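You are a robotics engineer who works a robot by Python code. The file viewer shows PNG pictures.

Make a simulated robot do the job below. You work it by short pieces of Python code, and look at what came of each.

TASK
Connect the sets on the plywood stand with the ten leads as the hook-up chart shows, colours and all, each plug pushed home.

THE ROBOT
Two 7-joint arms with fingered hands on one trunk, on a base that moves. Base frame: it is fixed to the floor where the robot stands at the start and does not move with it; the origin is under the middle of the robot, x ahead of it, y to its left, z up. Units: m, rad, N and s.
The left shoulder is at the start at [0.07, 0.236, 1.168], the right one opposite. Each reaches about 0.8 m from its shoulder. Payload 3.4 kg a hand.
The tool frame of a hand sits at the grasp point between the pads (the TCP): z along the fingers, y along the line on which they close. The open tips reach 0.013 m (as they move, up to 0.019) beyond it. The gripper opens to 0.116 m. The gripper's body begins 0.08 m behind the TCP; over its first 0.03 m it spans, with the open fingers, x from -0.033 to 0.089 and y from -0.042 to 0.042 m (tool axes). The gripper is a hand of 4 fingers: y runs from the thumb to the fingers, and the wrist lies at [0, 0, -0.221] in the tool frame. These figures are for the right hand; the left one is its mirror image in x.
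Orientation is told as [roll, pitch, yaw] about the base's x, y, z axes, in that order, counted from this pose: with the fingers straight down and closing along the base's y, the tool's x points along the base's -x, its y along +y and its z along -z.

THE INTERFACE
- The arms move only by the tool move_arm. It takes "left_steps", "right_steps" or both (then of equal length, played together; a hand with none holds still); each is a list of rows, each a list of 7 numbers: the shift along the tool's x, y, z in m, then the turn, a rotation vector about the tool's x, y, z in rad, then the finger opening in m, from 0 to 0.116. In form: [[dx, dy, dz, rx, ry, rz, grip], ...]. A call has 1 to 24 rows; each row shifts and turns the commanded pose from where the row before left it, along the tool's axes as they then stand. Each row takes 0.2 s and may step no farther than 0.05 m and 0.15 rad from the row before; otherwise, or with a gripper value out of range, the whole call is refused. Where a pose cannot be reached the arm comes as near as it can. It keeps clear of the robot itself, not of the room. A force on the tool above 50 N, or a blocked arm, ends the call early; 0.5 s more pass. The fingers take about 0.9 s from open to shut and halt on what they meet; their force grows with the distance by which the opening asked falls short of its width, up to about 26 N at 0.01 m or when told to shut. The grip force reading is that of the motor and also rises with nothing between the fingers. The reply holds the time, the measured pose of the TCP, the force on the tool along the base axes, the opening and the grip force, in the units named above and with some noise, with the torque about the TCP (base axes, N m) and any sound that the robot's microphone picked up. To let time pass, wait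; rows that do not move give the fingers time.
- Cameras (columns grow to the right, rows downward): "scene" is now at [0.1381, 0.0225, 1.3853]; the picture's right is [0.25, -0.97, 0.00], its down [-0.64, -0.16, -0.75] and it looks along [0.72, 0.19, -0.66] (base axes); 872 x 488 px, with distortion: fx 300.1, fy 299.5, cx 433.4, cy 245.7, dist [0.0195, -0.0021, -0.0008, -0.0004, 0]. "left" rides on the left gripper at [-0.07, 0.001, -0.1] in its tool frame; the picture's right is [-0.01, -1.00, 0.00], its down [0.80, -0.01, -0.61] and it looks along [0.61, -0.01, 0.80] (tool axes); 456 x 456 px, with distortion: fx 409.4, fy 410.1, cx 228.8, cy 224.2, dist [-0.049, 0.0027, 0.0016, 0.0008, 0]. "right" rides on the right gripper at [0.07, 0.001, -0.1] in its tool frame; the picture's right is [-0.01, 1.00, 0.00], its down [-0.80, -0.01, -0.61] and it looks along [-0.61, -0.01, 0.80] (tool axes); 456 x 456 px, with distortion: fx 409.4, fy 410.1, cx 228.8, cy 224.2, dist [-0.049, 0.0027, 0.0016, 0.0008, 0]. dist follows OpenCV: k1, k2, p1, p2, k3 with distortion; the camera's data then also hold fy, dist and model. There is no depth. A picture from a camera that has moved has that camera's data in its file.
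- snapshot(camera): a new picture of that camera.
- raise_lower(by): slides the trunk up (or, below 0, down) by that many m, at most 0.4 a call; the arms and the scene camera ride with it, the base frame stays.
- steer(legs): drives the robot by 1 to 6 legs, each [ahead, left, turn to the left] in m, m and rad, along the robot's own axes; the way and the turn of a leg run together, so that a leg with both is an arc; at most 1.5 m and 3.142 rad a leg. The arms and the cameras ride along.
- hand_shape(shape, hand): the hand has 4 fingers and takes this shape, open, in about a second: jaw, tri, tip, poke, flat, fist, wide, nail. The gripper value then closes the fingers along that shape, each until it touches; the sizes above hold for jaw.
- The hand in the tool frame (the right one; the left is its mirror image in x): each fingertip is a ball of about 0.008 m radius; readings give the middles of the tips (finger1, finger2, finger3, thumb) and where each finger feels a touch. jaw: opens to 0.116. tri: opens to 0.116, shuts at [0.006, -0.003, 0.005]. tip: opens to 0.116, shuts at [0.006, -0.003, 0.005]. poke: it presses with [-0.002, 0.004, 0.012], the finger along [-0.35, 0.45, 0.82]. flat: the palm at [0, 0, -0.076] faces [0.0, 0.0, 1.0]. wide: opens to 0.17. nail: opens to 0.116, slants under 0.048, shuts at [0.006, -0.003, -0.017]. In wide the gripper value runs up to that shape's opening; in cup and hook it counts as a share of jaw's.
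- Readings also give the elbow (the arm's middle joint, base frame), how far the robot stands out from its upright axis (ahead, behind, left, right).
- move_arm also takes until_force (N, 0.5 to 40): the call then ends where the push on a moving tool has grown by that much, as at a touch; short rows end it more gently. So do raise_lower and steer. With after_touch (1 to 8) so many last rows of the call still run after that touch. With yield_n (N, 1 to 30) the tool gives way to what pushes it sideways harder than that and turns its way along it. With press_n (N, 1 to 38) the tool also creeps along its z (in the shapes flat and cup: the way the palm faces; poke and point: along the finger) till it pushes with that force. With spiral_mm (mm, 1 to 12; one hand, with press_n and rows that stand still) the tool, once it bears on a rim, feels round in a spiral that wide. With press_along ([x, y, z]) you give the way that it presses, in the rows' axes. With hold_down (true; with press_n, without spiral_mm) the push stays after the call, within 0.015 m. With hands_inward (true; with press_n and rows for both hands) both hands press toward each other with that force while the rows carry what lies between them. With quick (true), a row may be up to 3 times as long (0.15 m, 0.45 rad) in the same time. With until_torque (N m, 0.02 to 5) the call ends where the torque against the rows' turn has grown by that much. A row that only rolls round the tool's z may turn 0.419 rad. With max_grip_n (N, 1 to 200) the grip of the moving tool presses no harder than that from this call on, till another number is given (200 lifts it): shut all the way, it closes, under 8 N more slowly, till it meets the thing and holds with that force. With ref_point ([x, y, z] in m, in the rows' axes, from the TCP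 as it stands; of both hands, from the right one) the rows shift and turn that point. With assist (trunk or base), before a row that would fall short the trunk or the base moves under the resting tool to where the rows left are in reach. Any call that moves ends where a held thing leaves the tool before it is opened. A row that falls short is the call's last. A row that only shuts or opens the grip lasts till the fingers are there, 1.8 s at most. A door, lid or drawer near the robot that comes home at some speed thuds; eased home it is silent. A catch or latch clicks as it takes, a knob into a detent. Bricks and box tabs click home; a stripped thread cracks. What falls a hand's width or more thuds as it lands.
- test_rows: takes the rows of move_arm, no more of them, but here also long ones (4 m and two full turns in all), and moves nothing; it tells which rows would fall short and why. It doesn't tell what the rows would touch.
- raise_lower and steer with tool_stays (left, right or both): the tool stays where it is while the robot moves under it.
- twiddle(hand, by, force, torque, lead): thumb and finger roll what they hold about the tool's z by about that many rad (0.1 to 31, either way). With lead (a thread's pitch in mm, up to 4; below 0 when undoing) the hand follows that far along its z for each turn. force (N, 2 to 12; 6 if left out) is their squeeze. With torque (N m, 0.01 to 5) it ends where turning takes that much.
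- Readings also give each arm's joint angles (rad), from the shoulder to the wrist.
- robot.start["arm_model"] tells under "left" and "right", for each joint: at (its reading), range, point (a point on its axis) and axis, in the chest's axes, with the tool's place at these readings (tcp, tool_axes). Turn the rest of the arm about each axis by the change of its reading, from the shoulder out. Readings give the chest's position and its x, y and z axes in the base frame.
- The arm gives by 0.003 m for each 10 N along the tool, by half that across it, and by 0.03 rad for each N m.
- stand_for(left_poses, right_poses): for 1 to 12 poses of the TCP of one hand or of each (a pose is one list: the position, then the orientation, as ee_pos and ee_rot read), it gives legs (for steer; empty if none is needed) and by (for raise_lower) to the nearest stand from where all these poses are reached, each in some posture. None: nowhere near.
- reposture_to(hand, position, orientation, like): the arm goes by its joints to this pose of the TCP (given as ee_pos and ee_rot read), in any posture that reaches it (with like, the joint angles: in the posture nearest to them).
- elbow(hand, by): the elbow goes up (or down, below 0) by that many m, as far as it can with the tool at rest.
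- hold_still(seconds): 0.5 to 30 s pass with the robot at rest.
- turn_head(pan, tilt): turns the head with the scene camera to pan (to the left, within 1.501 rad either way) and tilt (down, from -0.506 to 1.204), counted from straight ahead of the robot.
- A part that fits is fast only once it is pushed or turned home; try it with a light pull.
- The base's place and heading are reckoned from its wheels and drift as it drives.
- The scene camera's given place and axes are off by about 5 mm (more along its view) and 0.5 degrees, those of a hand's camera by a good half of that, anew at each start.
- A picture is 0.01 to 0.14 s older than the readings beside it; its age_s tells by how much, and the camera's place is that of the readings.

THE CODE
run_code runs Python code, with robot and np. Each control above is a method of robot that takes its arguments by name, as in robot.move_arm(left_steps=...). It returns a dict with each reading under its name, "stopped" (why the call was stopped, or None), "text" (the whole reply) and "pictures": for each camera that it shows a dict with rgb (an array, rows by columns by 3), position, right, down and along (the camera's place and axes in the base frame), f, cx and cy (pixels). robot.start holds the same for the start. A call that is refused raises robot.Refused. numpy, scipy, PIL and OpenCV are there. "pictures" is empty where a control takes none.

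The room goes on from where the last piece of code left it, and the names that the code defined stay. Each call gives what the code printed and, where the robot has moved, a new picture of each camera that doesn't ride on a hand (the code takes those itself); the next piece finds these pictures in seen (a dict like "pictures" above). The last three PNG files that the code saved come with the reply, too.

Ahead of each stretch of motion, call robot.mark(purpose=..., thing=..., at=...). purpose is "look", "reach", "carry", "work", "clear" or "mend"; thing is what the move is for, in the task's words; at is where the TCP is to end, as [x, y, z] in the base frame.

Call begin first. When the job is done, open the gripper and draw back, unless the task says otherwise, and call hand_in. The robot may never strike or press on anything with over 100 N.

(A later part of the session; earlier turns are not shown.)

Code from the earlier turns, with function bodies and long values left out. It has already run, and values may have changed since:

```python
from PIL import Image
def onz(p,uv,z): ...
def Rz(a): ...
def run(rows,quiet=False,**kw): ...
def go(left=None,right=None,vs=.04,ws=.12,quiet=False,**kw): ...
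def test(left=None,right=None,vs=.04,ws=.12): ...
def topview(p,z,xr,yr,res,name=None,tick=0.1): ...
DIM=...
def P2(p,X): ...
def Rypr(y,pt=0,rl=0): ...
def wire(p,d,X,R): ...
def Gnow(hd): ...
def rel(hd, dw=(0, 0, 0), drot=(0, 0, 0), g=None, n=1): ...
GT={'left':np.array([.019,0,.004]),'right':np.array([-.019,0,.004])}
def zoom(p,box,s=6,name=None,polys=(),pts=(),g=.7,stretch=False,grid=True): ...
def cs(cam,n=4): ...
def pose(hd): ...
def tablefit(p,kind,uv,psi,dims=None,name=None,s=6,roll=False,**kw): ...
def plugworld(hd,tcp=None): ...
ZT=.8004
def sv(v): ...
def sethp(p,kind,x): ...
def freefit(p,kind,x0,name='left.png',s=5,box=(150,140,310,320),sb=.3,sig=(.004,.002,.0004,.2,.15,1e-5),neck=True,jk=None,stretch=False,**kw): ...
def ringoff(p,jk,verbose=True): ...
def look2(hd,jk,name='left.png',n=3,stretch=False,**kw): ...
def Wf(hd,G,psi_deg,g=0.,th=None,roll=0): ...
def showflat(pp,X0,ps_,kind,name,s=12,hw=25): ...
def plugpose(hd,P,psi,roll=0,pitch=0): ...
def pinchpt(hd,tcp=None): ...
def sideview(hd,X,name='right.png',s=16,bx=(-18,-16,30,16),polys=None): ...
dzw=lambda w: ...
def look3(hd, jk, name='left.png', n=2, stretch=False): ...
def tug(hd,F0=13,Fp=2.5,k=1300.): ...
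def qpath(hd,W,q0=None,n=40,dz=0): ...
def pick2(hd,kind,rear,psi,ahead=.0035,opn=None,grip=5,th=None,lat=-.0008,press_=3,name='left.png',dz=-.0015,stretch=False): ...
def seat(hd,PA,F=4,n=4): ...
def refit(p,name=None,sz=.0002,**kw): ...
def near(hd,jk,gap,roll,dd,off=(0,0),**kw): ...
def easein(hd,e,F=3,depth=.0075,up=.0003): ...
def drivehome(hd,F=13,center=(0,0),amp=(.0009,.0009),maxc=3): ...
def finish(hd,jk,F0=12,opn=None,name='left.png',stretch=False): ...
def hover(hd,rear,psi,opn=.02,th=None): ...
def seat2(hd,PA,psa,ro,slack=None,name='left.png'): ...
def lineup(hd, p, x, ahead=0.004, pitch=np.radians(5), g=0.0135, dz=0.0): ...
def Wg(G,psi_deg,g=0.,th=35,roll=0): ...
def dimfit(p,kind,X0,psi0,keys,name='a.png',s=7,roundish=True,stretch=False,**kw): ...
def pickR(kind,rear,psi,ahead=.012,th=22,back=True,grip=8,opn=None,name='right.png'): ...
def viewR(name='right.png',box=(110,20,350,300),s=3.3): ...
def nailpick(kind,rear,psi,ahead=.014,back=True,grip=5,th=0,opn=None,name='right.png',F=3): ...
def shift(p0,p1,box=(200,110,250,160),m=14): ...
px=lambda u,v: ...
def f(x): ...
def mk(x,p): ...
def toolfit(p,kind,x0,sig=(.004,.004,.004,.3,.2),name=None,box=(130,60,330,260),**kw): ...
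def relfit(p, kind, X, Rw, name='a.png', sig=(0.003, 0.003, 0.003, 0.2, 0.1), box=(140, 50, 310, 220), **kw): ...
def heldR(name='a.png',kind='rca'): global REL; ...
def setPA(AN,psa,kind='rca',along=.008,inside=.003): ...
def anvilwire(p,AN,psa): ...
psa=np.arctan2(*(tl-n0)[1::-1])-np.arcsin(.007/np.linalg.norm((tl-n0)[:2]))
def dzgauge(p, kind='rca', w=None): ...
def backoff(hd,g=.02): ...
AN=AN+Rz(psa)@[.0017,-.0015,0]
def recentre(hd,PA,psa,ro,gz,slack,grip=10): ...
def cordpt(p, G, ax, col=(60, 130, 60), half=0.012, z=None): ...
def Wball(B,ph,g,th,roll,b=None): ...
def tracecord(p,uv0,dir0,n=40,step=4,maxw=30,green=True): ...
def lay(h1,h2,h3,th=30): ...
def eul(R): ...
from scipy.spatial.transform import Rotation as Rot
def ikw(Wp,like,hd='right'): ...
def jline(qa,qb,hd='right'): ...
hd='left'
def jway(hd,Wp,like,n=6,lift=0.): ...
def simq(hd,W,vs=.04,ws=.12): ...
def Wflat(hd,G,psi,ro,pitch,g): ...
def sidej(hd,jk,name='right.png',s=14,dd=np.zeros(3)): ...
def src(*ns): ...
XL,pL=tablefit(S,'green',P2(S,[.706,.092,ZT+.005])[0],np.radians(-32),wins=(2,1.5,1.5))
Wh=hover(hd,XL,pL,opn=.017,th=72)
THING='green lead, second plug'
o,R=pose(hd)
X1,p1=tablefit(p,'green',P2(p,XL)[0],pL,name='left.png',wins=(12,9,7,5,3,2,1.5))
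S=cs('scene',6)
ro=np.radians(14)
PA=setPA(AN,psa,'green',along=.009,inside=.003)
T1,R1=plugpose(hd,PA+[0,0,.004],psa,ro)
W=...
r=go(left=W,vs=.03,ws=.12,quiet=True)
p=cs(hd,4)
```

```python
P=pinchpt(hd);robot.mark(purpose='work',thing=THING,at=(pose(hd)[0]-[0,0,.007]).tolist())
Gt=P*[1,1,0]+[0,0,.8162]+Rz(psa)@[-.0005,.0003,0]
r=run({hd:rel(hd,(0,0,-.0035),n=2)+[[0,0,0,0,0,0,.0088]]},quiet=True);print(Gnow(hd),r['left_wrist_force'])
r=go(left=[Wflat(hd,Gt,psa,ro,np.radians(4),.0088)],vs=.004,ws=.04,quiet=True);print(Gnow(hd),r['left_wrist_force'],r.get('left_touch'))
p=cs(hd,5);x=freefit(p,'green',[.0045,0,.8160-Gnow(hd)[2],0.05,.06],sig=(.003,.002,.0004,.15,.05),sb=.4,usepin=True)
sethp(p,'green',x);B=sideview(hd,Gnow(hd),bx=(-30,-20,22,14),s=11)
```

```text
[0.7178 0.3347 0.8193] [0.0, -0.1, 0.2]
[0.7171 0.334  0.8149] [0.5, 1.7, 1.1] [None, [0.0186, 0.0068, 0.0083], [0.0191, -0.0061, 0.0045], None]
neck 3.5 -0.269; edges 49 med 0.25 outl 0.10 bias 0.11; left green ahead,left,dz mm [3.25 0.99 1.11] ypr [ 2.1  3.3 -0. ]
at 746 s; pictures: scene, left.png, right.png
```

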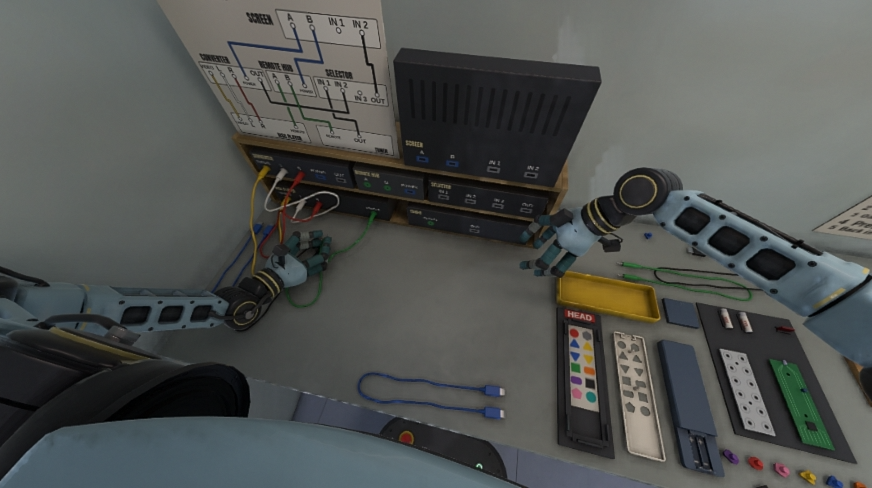

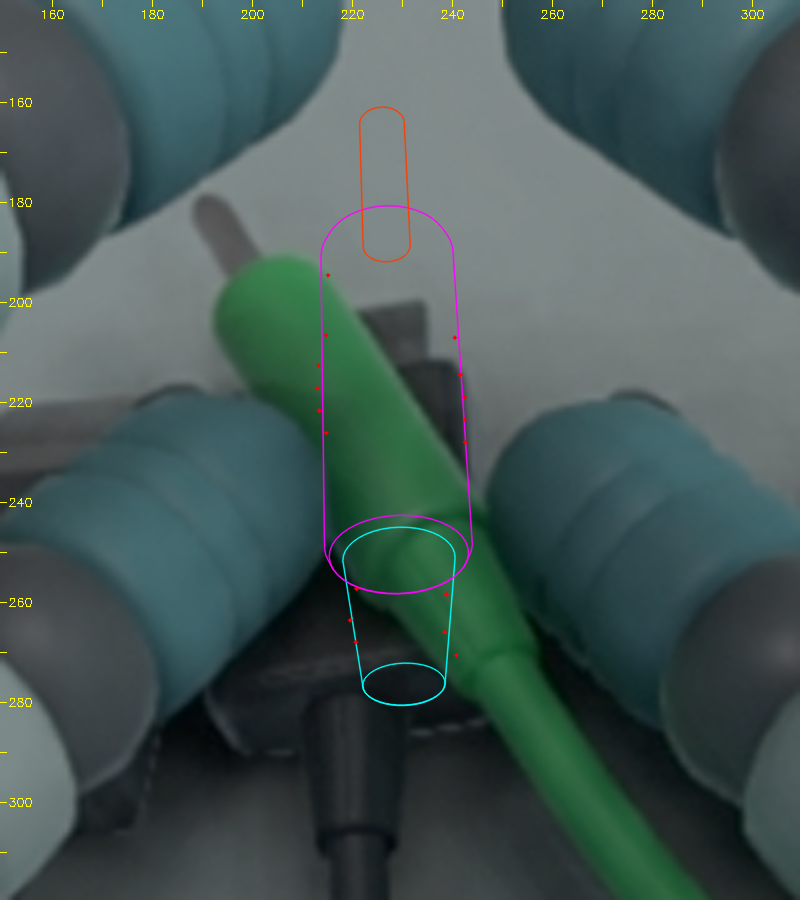

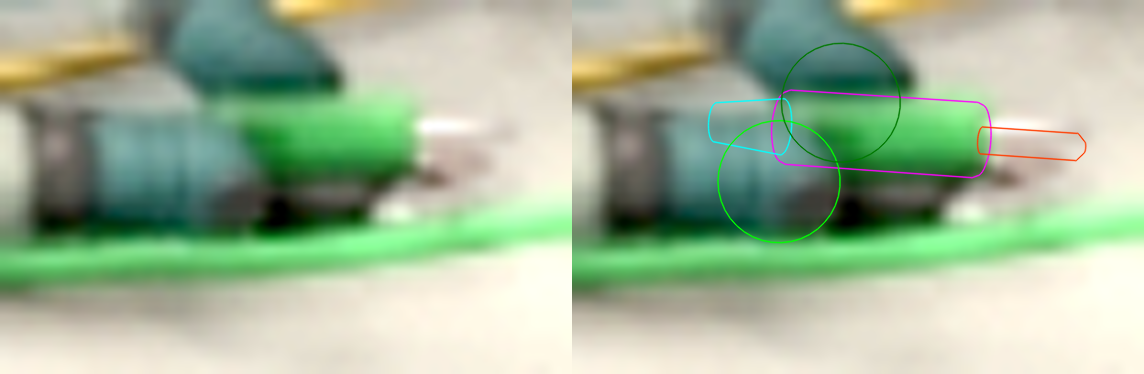

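```python
x=freefit(p,'green',[.003,-.001,.0005,np.radians(25),np.radians(5)],sig=(.003,.002,.0005,.15,.08),sb=.4,usepin=True,name='a.png',neck=False)
x=freefit(p,'green',x,sig=(.003,.002,.0005,.15,.08),sb=.4,usepin=True,name='a.png',neck=False)
sethp(p,'green',x);X,Rw,tip=plugworld(hd,p['tcp']);print(X,tip,np.degrees(Rot.from_matrix(Rw).as_euler('ZYX')))
B=sideview(hd,Gnow(hd),bx=(-30,-20,22,14),s=11)
im=zoom(p,(100,120,356,400),3.5,'left.png',stretch=True)
```

```text
edges 104 med 0.37 outl 0.16 bias 0.08; left green ahead,left,dz mm [4.24 0.42 0.57] ypr [25.5  8.3 -0. ]
edges 103 med 0.34 outl 0.17 bias 0.14; left green ahead,left,dz mm [4.24 0.47 0.72] ypr [25.3  9.  -0. ]
[0.713  0.3335 0.8157] [0.7543 0.3409 0.8162] [10.0793 -0.7289 11.0713]
at 746 s; pictures: a.png, right.png, left.png
```

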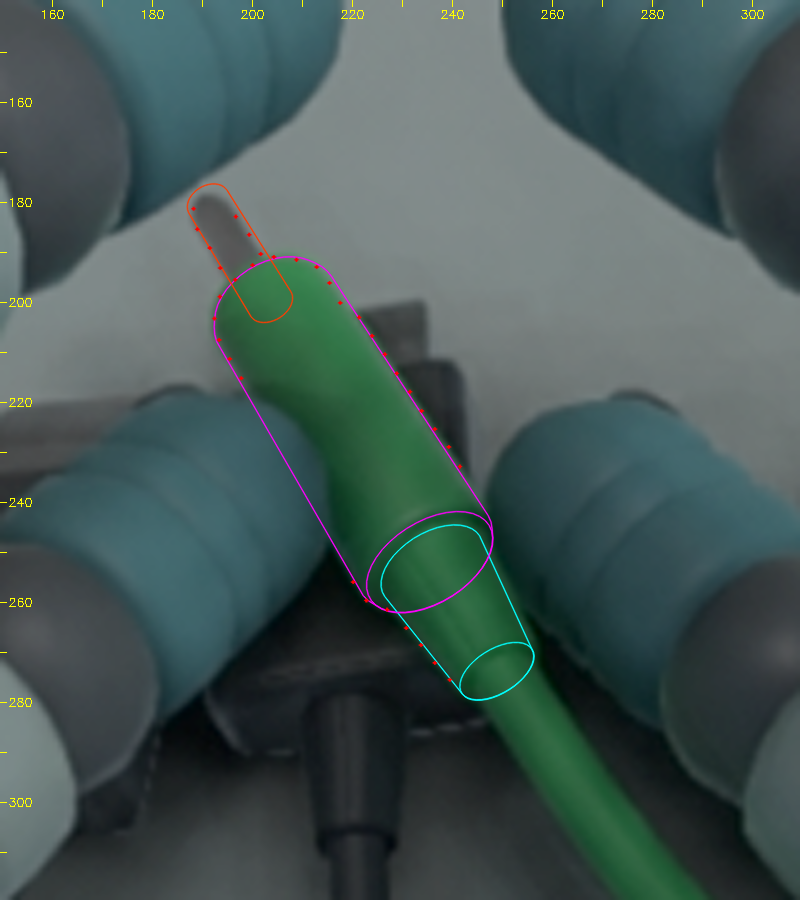

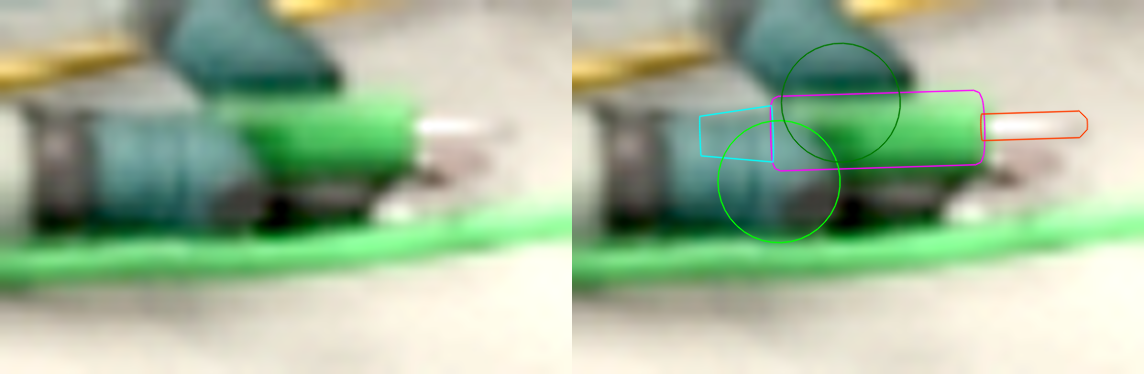

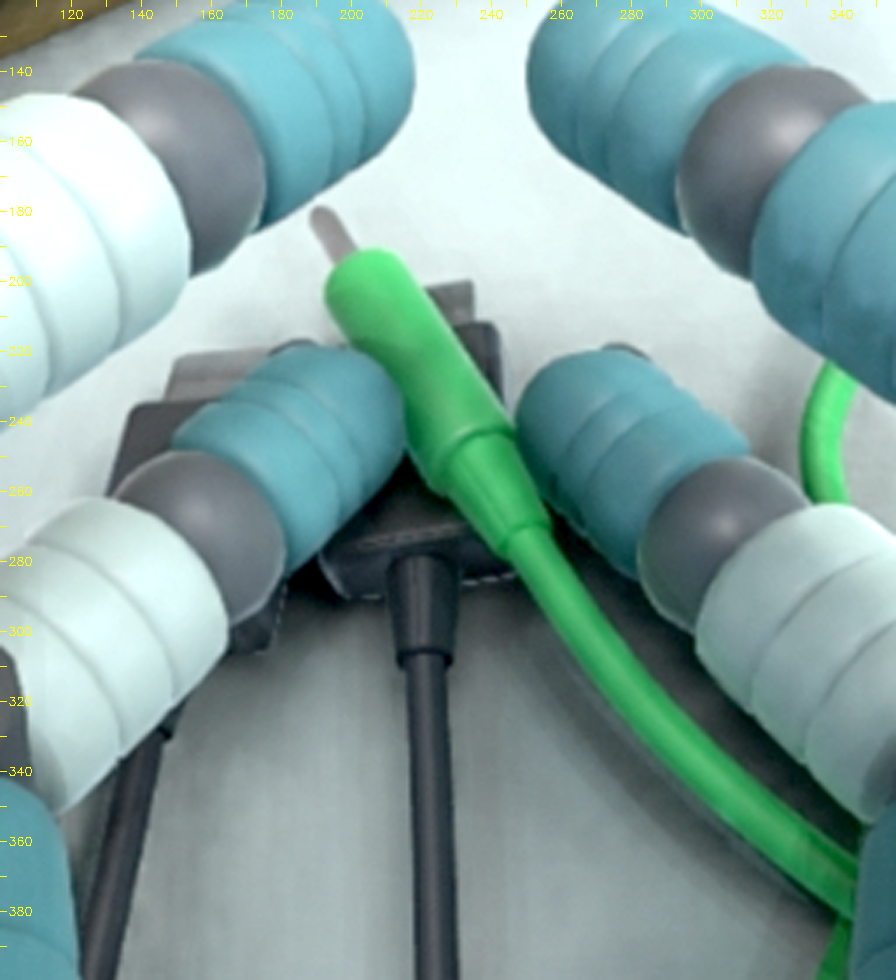

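```python
Gt=X*[1,1,0]+Rz(np.radians(11))@[.0048,0,0]+[0,0,.8163]
Wt=Wflat(hd,Gt,np.radians(14),ro,np.radians(4),.0088);r=test(left=[Wt],vs=.004,ws=.09)
r=go(left=[Wt],vs=.012,ws=.09,quiet=True);print(Gnow(hd),Gt,r['left_wrist_force'],r.get('left_touch'))
p=cs(hd,5);x=freefit(p,'green',[.0045,0,.8157-Gnow(hd)[2],0.1,.07],sig=(.003,.002,.0004,.25,.05),sb=.4,usepin=True,neck=False)
```

```text
7 rows: every row is in reach
left fingertips at the last pose, as now bent (base frame): [[0.725, 0.342, 0.854], [0.714, 0.349, 0.819], [0.72, 0.325, 0.813], [0.731, 0.319, 0.848]]
[0.7171 0.3348 0.8162] [0.7177 0.3345 0.8163] [0.2, -0.8, 0.5] [None, [0.0189, 0.0059, 0.007], [0.0195, -0.0049, 0.004], None]
edges 66 med 0.41 outl 0.18 bias 0.19; left green ahead,left,dz mm [ 3.62 -0.75 -0.51] ypr [10.9  3.1 -0. ]
at 748 s; pictures: scene, left.png
```

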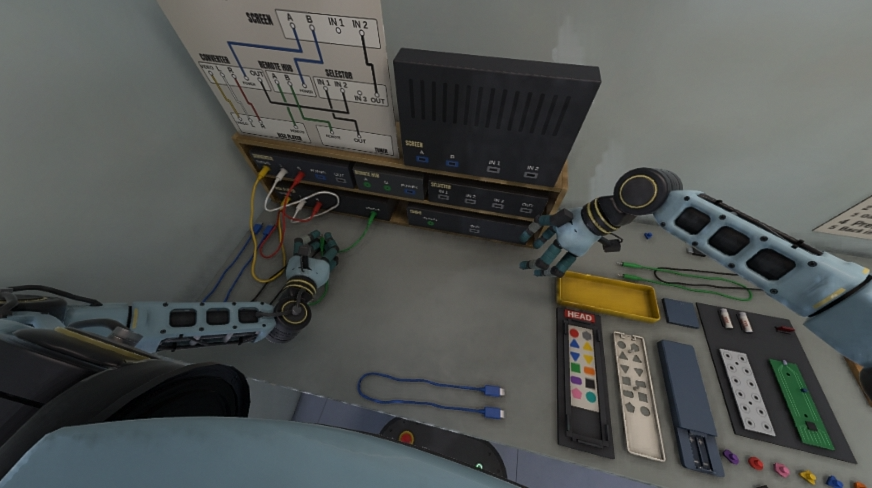

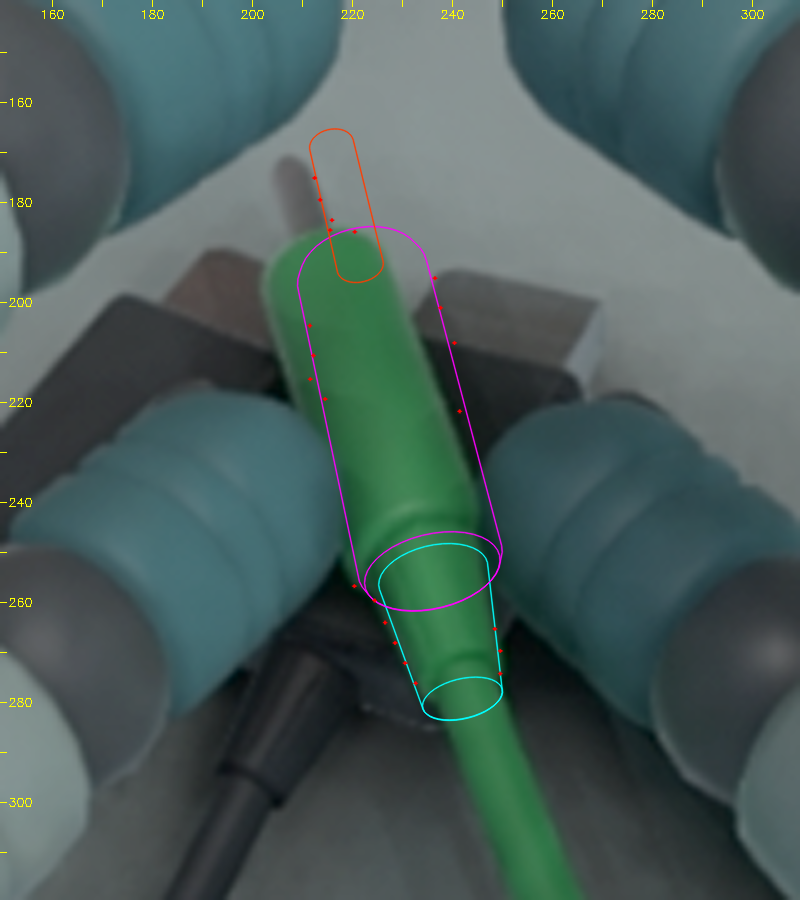

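```python
x=freefit(p,'green',[.002,0.0,-.0005,np.radians(15),np.radians(7)],sig=(.003,.002,.0004,.15,.06),sb=.4,usepin=True,name='a.png',neck=False)
sethp(p,'green',x);X,Rw,tip=plugworld(hd,p['tcp']);ypr=Rot.from_matrix(Rw).as_euler('ZYX');print(X,tip,np.degrees(ypr))
Gt=X*[1,1,0]+Rz(ypr[0])@[.0048,0,0]+[0,0,.8163]
Wt=Wflat(hd,Gt,ypr[0]+np.radians(1),np.radians(12),np.radians(4),.0088);r=test(left=[Wt],vs=.004,ws=.09);print(Gt)
A_=Rz(-psa)@(Gt-AN);print('G in anvil frame',A_)
for sy in(1,-1): print(Rz(-psa)@(Wt[0]+Wt[1]@(GT[hd]+[0,sy*.0135,.001])-AN*[1,1,0]))
```

```text
edges 106 med 0.38 outl 0.16 bias 0.30; left green ahead,left,dz mm [ 3.01  0.05 -0.4 ] ypr [15.3  6.4 -0. ]
[0.7146 0.3334 0.8158] [0.7512 0.3539 0.8166] [29.1552 -1.0984 12.3481]
5 rows: every row is in reach
left fingertips at the last pose, as now bent (base frame): [[0.724, 0.347, 0.854], [0.713, 0.349, 0.818], [0.724, 0.328, 0.813], [0.737, 0.326, 0.849]]
[0.7188 0.3357 0.8163]
G in anvil frame [ 0.0095 -0.0061  0.0071]
[0.0006 0.0038 0.8189]
[ 0.0196 -0.0145  0.8133]
at 748 s; pictures: scene, a.png
```

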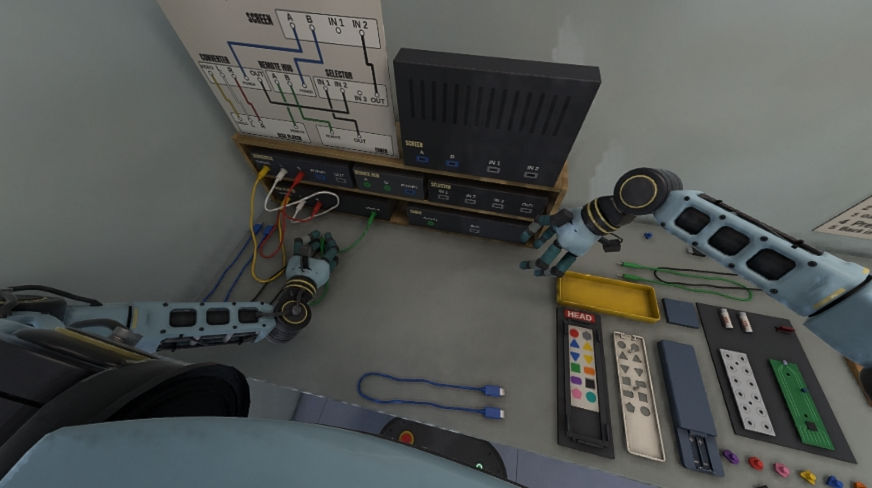

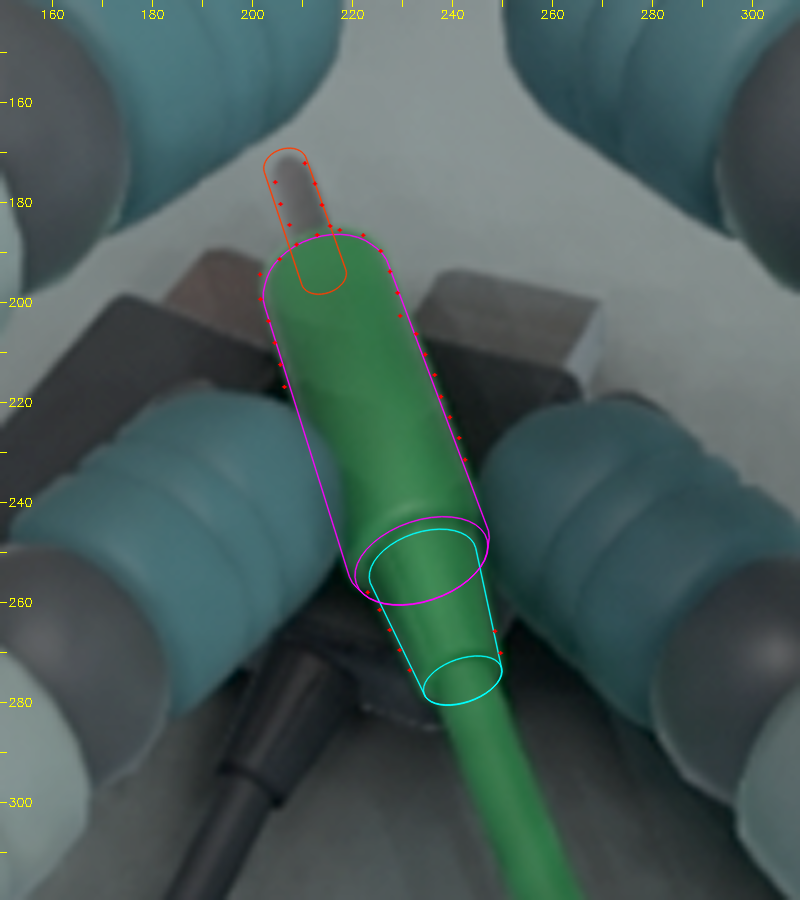

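```python
Wt=Wflat(hd,Gt,ypr[0],np.radians(11),np.radians(4),.0088)
r=go(left=[Wt],vs=.012,ws=.08,quiet=True);print(Gnow(hd),Gt,r['left_wrist_force'],r.get('left_touch'))
p=cs(hd,5);x=freefit(p,'green',[.0045,0,.8157-Gnow(hd)[2],0.04,.07],sig=(.003,.002,.0004,.25,.05),sb=.4,usepin=True,neck=False)
```

```text
[0.7188 0.3362 0.8169] [0.7188 0.3357 0.8163] [0.4, -0.1, 0.9] [None, [0.0199, 0.0052, 0.0058], [0.0202, -0.0055, 0.0055], None]
edges 72 med 0.48 outl 0.18 bias -0.26; left green ahead,left,dz mm [ 6.38  1.19 -1.19] ypr [ 4.4  3.9 -0. ]
at 750 s; pictures: scene, left.png
```

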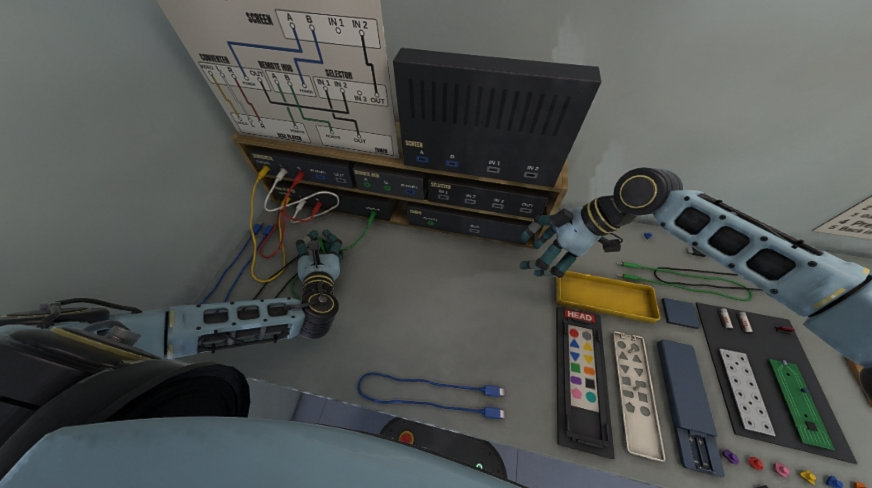

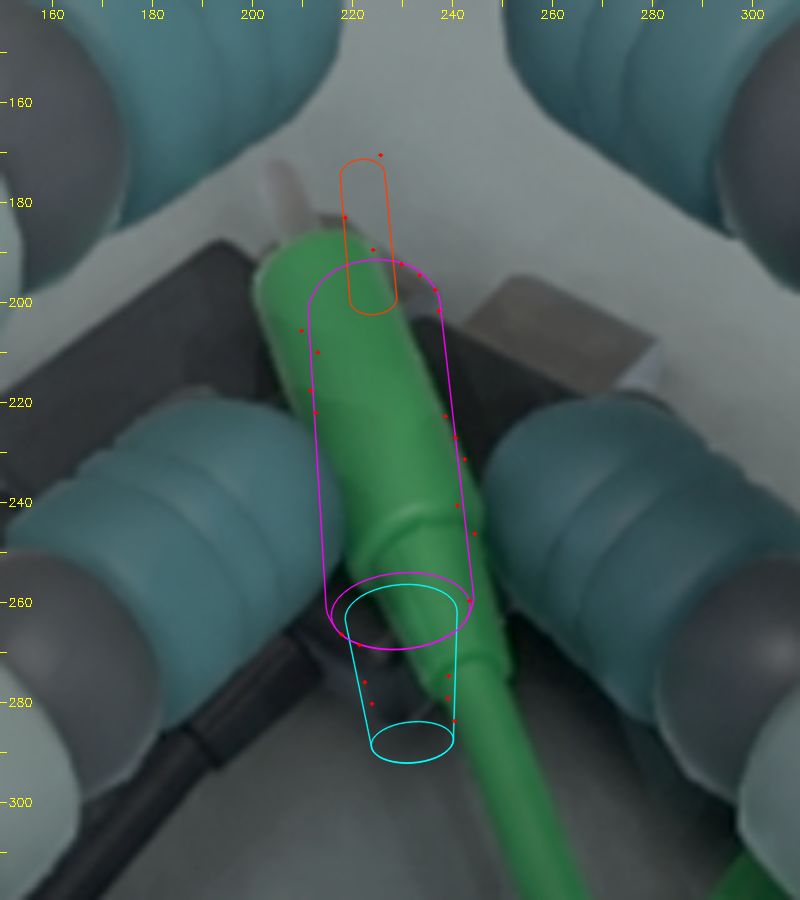

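```python
r=run({hd:[[0,0,0,0,0,0,.012]]},quiet=True);print(Gnow(hd),r['left_wrist_force'],r.get('left_touch'))
p=cs(hd,5);x=freefit(p,'green',[.003,0,.8157-Gnow(hd)[2],0.2,.09],sig=(.003,.002,.0004,.25,.05),sb=.4,usepin=True,neck=False)
B=sideview(hd,Gnow(hd),bx=(-30,-20,22,14),s=11)
```

```text
[0.7188 0.3362 0.8167] [-0.4, 0.4, 0.6] None
edges 68 med 0.44 outl 0.16 bias -0.25; left green ahead,left,dz mm [ 1.2   0.   -1.08] ypr [13.1  7.5 -0. ]
at 751 s; pictures: scene, left.png, right.png
```

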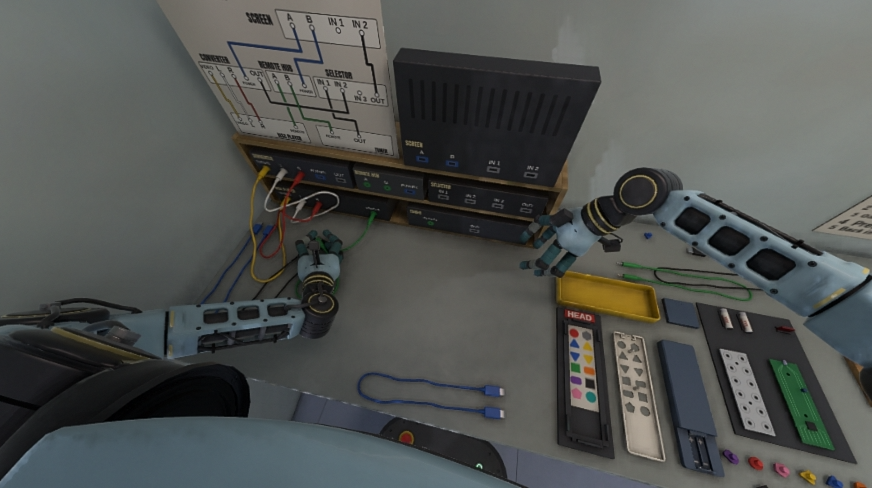

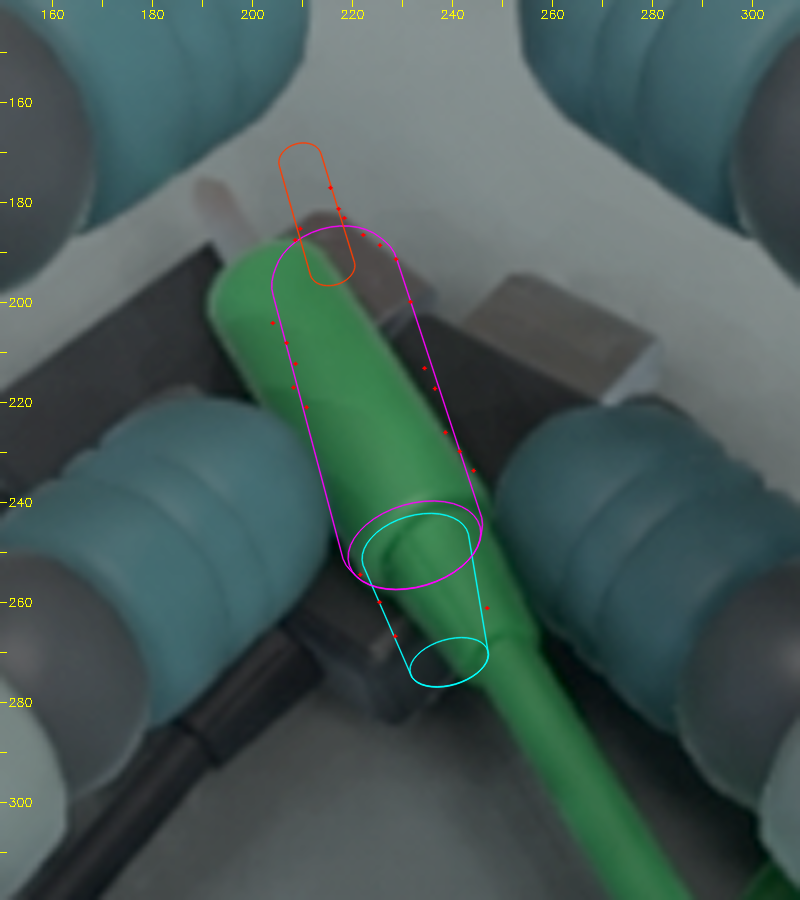

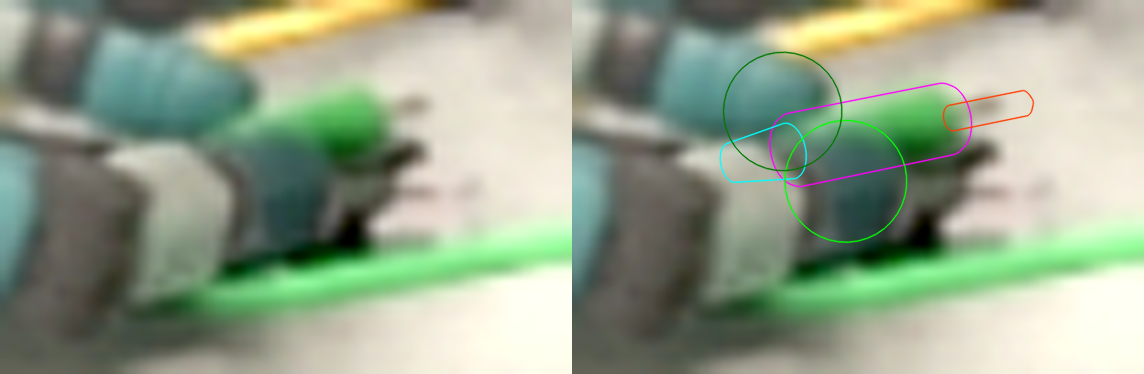

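```python
x=freefit(p,'green',[.003,0,.8157-Gnow(hd)[2],np.radians(25),.13],sig=(.003,.002,.0004,.15,.05),sb=.4,usepin=True,neck=False,name=None)
sethp(p,'green',x);X,Rw,tip=plugworld(hd,p['tcp']);ypr=Rot.from_matrix(Rw).as_euler('ZYX');print(X,tip,np.degrees(ypr))
zoom(p,(0,0,456,456),2.2,'left.png',stretch=True)
S=cs('scene',8);topview(S,ZT+.004,(.48,.86),(.1,.5),.0005,'a.png',tick=.05)
B=cs('right',8);c=P2(B,Gnow(hd))[0];im=zoom(B,(c[0]-90,c[1]-60,c[0]+170,c[1]+60),4.5,None,grid=False);Image.fromarray(np.ascontiguousarray(im[::-1,::-1])).save('right.png')
```

```text
edges 110 med 0.27 outl 0.06 bias 0.51; left green ahead,left,dz mm [ 1.47 -0.8  -0.91] ypr [26.3  7.  -0. ]
[0.7183 0.3345 0.8157] [0.7421 0.369  0.8167] [55.3746 -1.3914  8.3641]
at 751 s; pictures: left.png, a.png, right.png
```

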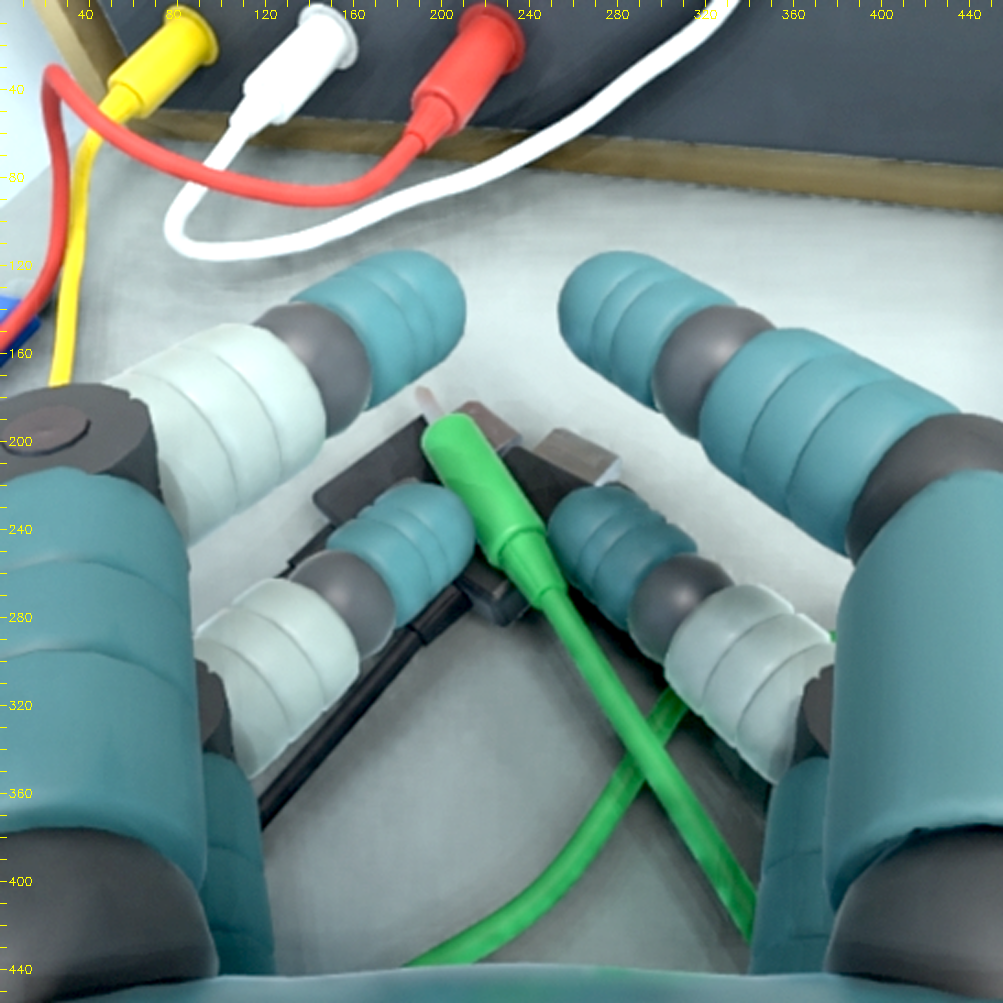

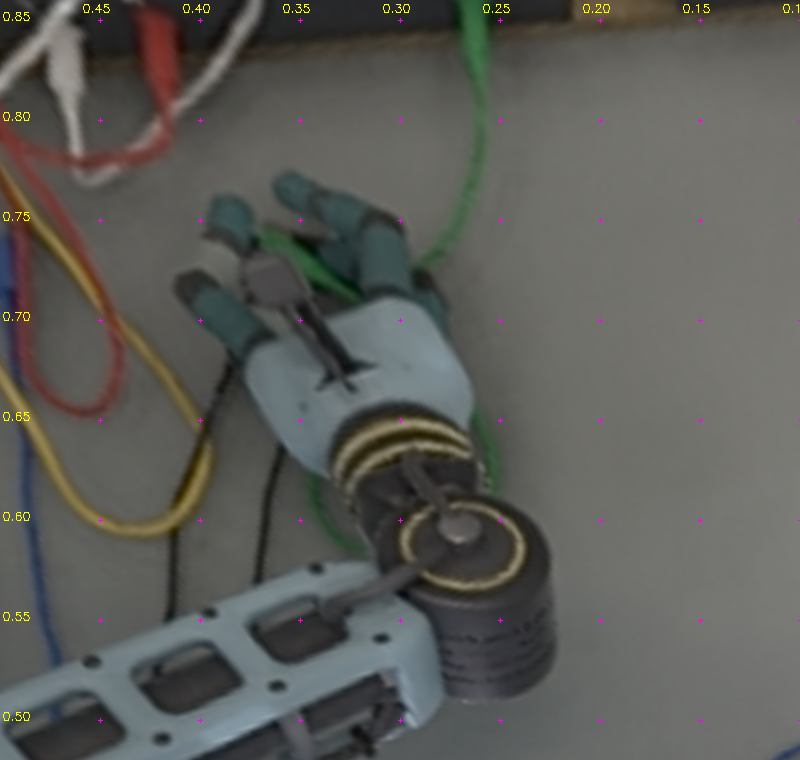

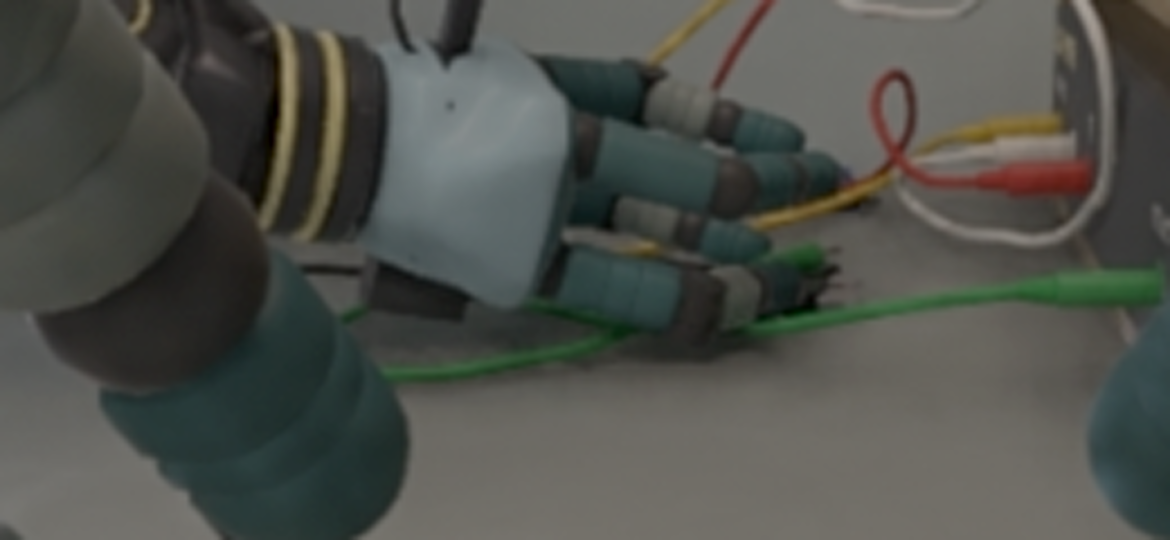

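```python
print(DIM['hdmi'])
DH=dict(DIM['hdmi']);DH.update(W=.00975)
def hw(p,X,ps,d=DH): return wire(p,d,np.array([X[0],X[1],ZT+.0052]),Rz(ps))
mk=lambda x,p:(DH,np.array([x[0],x[1],ZT+.0052]),Rypr(x[2]))
zoom(p,(120,160,300,320),6,'a.png',hw(p,AN,psa)+hw(p,[.717,.366],np.radians(-22))+wire(p,DIM['green'],X,Rw)[:1],stretch=True)
for uv in [(233,204),(266,221),(229,284),(212,273),(193,189),(143,225)]: print(uv,onz(p,uv,ZT+.0103),onz(p,uv,ZT))
```

```text
{'L': 0.028, 'W': 0.0105, 'H': 0.0052, 'r0': 0.0038, 'r1': 0.0026, 'Lr': 0.01, 'wp': 0.007, 'hp': 0.0023, 'Lp': 0.009}
(233, 204) [0.739  0.3483 0.8107] [0.7461 0.3543 0.8004]
(266, 221) [0.7361 0.3327 0.8107] [0.7429 0.3374 0.8004]
(229, 284) [0.7079 0.3325 0.8107] [0.7122 0.3372 0.8004]
(212, 273) [0.7093 0.3401 0.8107] [0.7137 0.3455 0.8004]
(193, 189) [0.7404 0.3679 0.8107] [0.7475 0.3757 0.8004]
(143, 225) [0.7172 0.377  0.8107] [0.7223 0.3857 0.8004]
at 751 s; pictures: a.png
```

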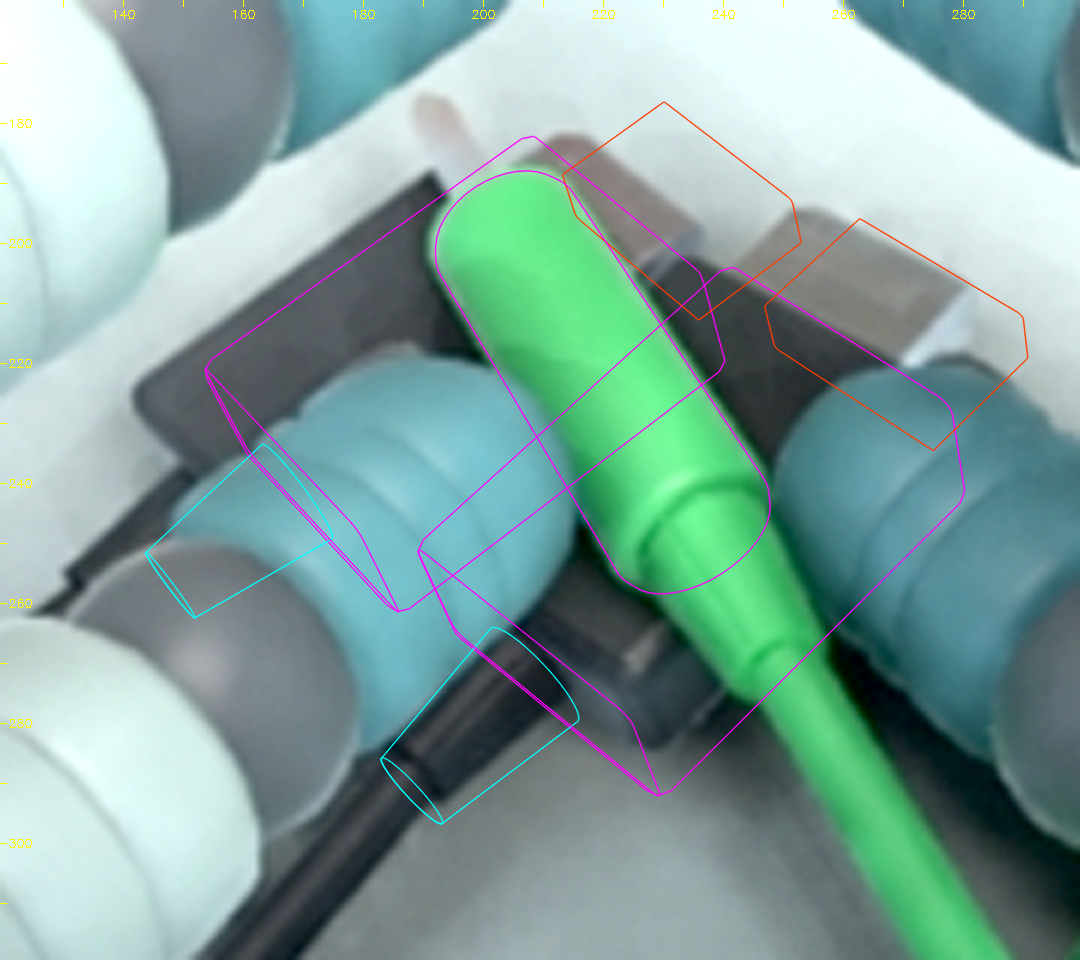

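```python
ax=Rz(ypr[0])[:,0];Xn=X-ax*.0065
Gt=Xn*[1,1,0]+ax*.0042+[0,0,.8158]
Wt=Wflat(hd,Gt,np.radians(53),np.radians(8),np.radians(3),.012);r=test(left=[Wt],vs=.012,ws=.09)
if 'every row' in r['text']:
    r=run({hd:[[0,0,0,0,0,0,.006]]+rel(hd,-ax*.0065,g=.006,n=3)+[[0,0,0,0,0,0,.006]]},max_grip_n=3,quiet=True);print(Gnow(hd),r['left_wrist_force'],r.get('left_touch'))
    p=cs(hd,3);x=freefit(p,'green',x,sig=(.003,.002,.0004,.15,.05),sb=.4,usepin=True,neck=False,name='a.png')
    sethp(p,'green',x);X,Rw,tip=plugworld(hd,p['tcp']);ypr=Rot.from_matrix(Rw).as_euler('ZYX');print(X,Xn,np.degrees(ypr))
```

```text
6 rows: every row is in reach
left fingertips at the last pose, as now bent (base frame): [[0.715, 0.348, 0.853], [0.705, 0.342, 0.817], [0.727, 0.326, 0.813], [0.737, 0.332, 0.849]]
[0.7161 0.3306 0.8166] [-0.7, 0.4, 0.7] [None, [0.0198, 0.0066, 0.0074], [0.0195, -0.0047, 0.0054], None]
edges 100 med 0.31 outl 0.02 bias 0.41; left green ahead,left,dz mm [-0.23 -0.55 -0.8 ] ypr [19.2  5.1  0. ]
[0.7165 0.3304 0.8157] [0.7146 0.3291 0.8157] [48.1593 -2.1759  9.3353]
at 752 s; pictures: scene, a.png
```

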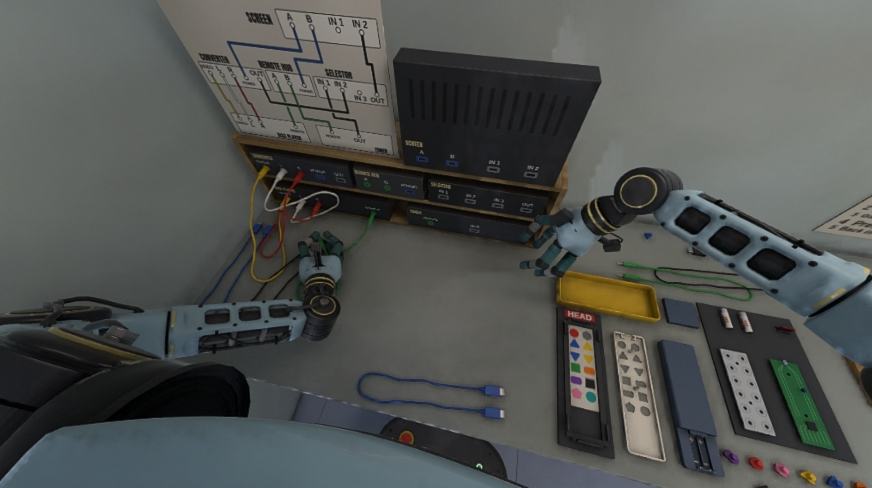

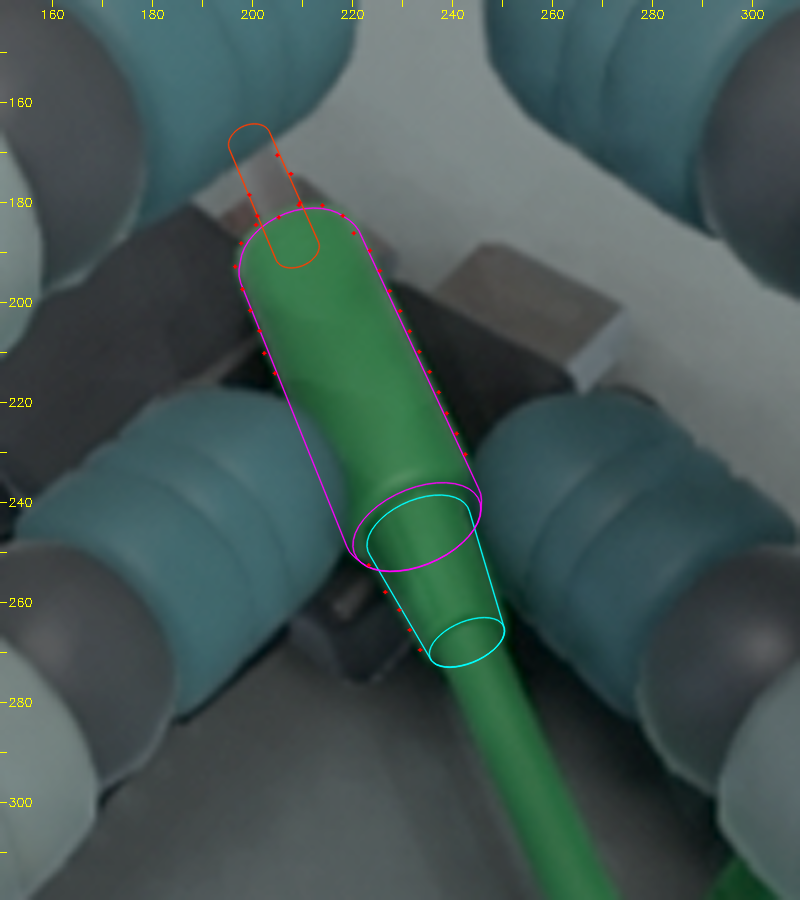

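```python
Gt=X*[1,1,0]+Rz(np.radians(53))@[.0038,0,0]+[0,0,.8158]
Wt=Wflat(hd,Gt,np.radians(53),np.radians(9),np.radians(3),.0125)
r=run({hd:[[0,0,0,0,0,0,.0125]]},quiet=True)
r=go(left=[Wt],vs=.012,ws=.09,quiet=True);print(Gnow(hd),Gt,r['left_wrist_force'],r.get('left_touch'),np.round(r['left_joint angles'],2))
p=cs(hd,5);x=freefit(p,'green',[.004,0,.8157-Gnow(hd)[2],0.04,.02],sig=(.003,.002,.0004,.25,.05),sb=.4,usepin=True,neck=False)
```

```text
[0.7178 0.3345 0.8156] [0.7188 0.3335 0.8158] [-0.3, -0.1, -0.1] None [ 0.14  0.79 -0.91  1.74 -0.65 -1.65 -2.92]
edges 91 med 0.37 outl 0.14 bias -0.05; left green ahead,left,dz mm [6.09 0.2  0.06] ypr [4.1 1.2 0. ]
at 755 s; pictures: scene, left.png
```

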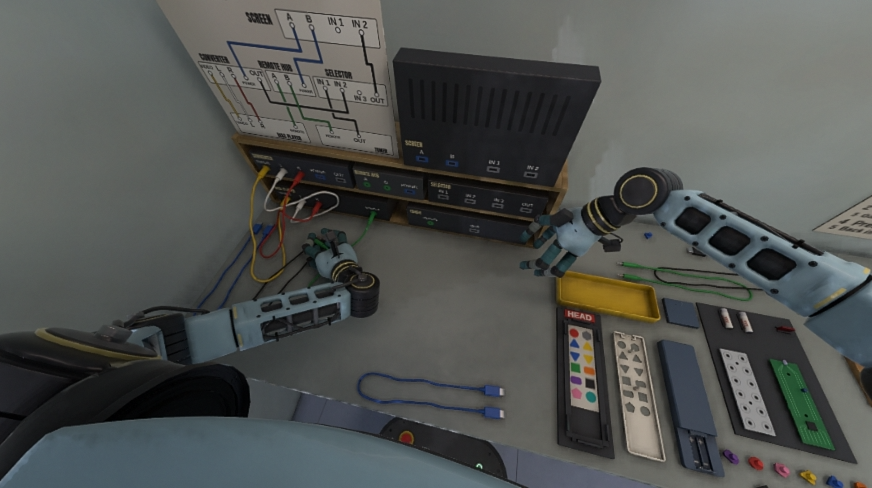

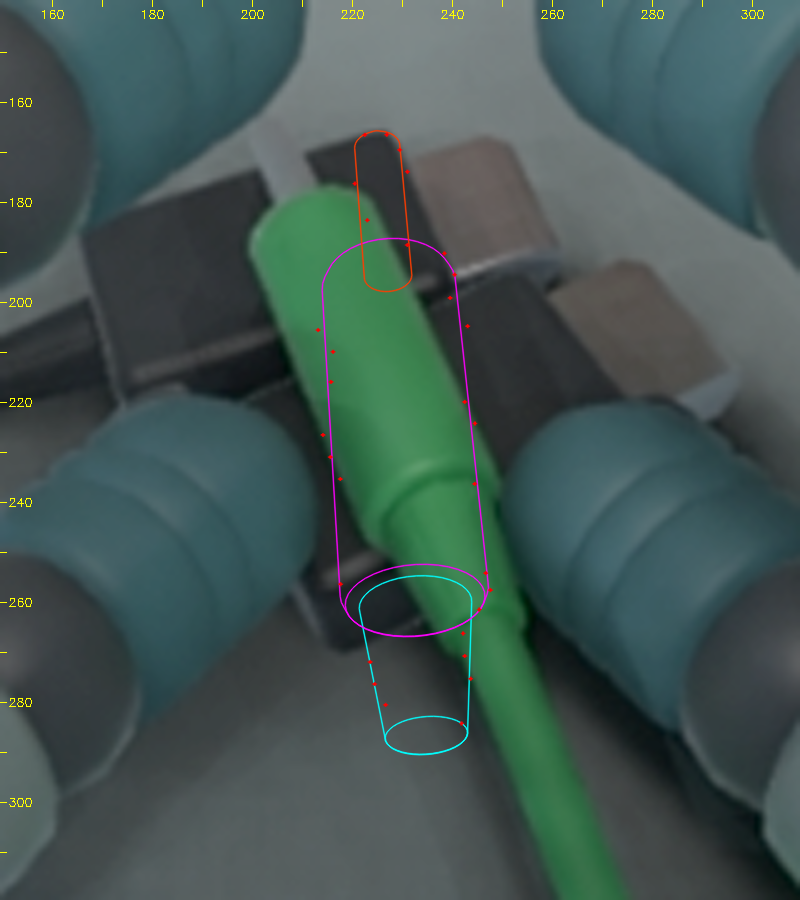

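```python
x=freefit(p,'green',[.001,0,.0,np.radians(18),.0],sig=(.003,.002,.001,.15,.1),sb=.4,usepin=True,neck=False,name='a.png')
sethp(p,'green',x);X,Rw,tip=plugworld(hd,p['tcp']);ypr=Rot.from_matrix(Rw).as_euler('ZYX');print(X,tip,np.degrees(ypr))
zoom(p,(0,0,456,456),2.2,'left.png',stretch=True)
B=cs('right',10);c=P2(B,Gnow(hd))[0];im=zoom(B,(c[0]-60,c[1]-60,c[0]+150,c[1]+70),5.5,None,wire(B,DIM['green'],X,Rw)[:1],grid=False);Image.fromarray(np.ascontiguousarray(im[::-1,::-1])).save('right.png')
```

```text
edges 134 med 0.19 outl 0.02 bias 0.28; left green ahead,left,dz mm [-0.05 -1.83  0.33] ypr [19.6  1.4  0. ]
[0.7193 0.3334 0.8157] [0.7319 0.3733 0.819 ] [72.4633 -4.508   7.4262]
at 755 s; pictures: a.png, left.png, right.png
```

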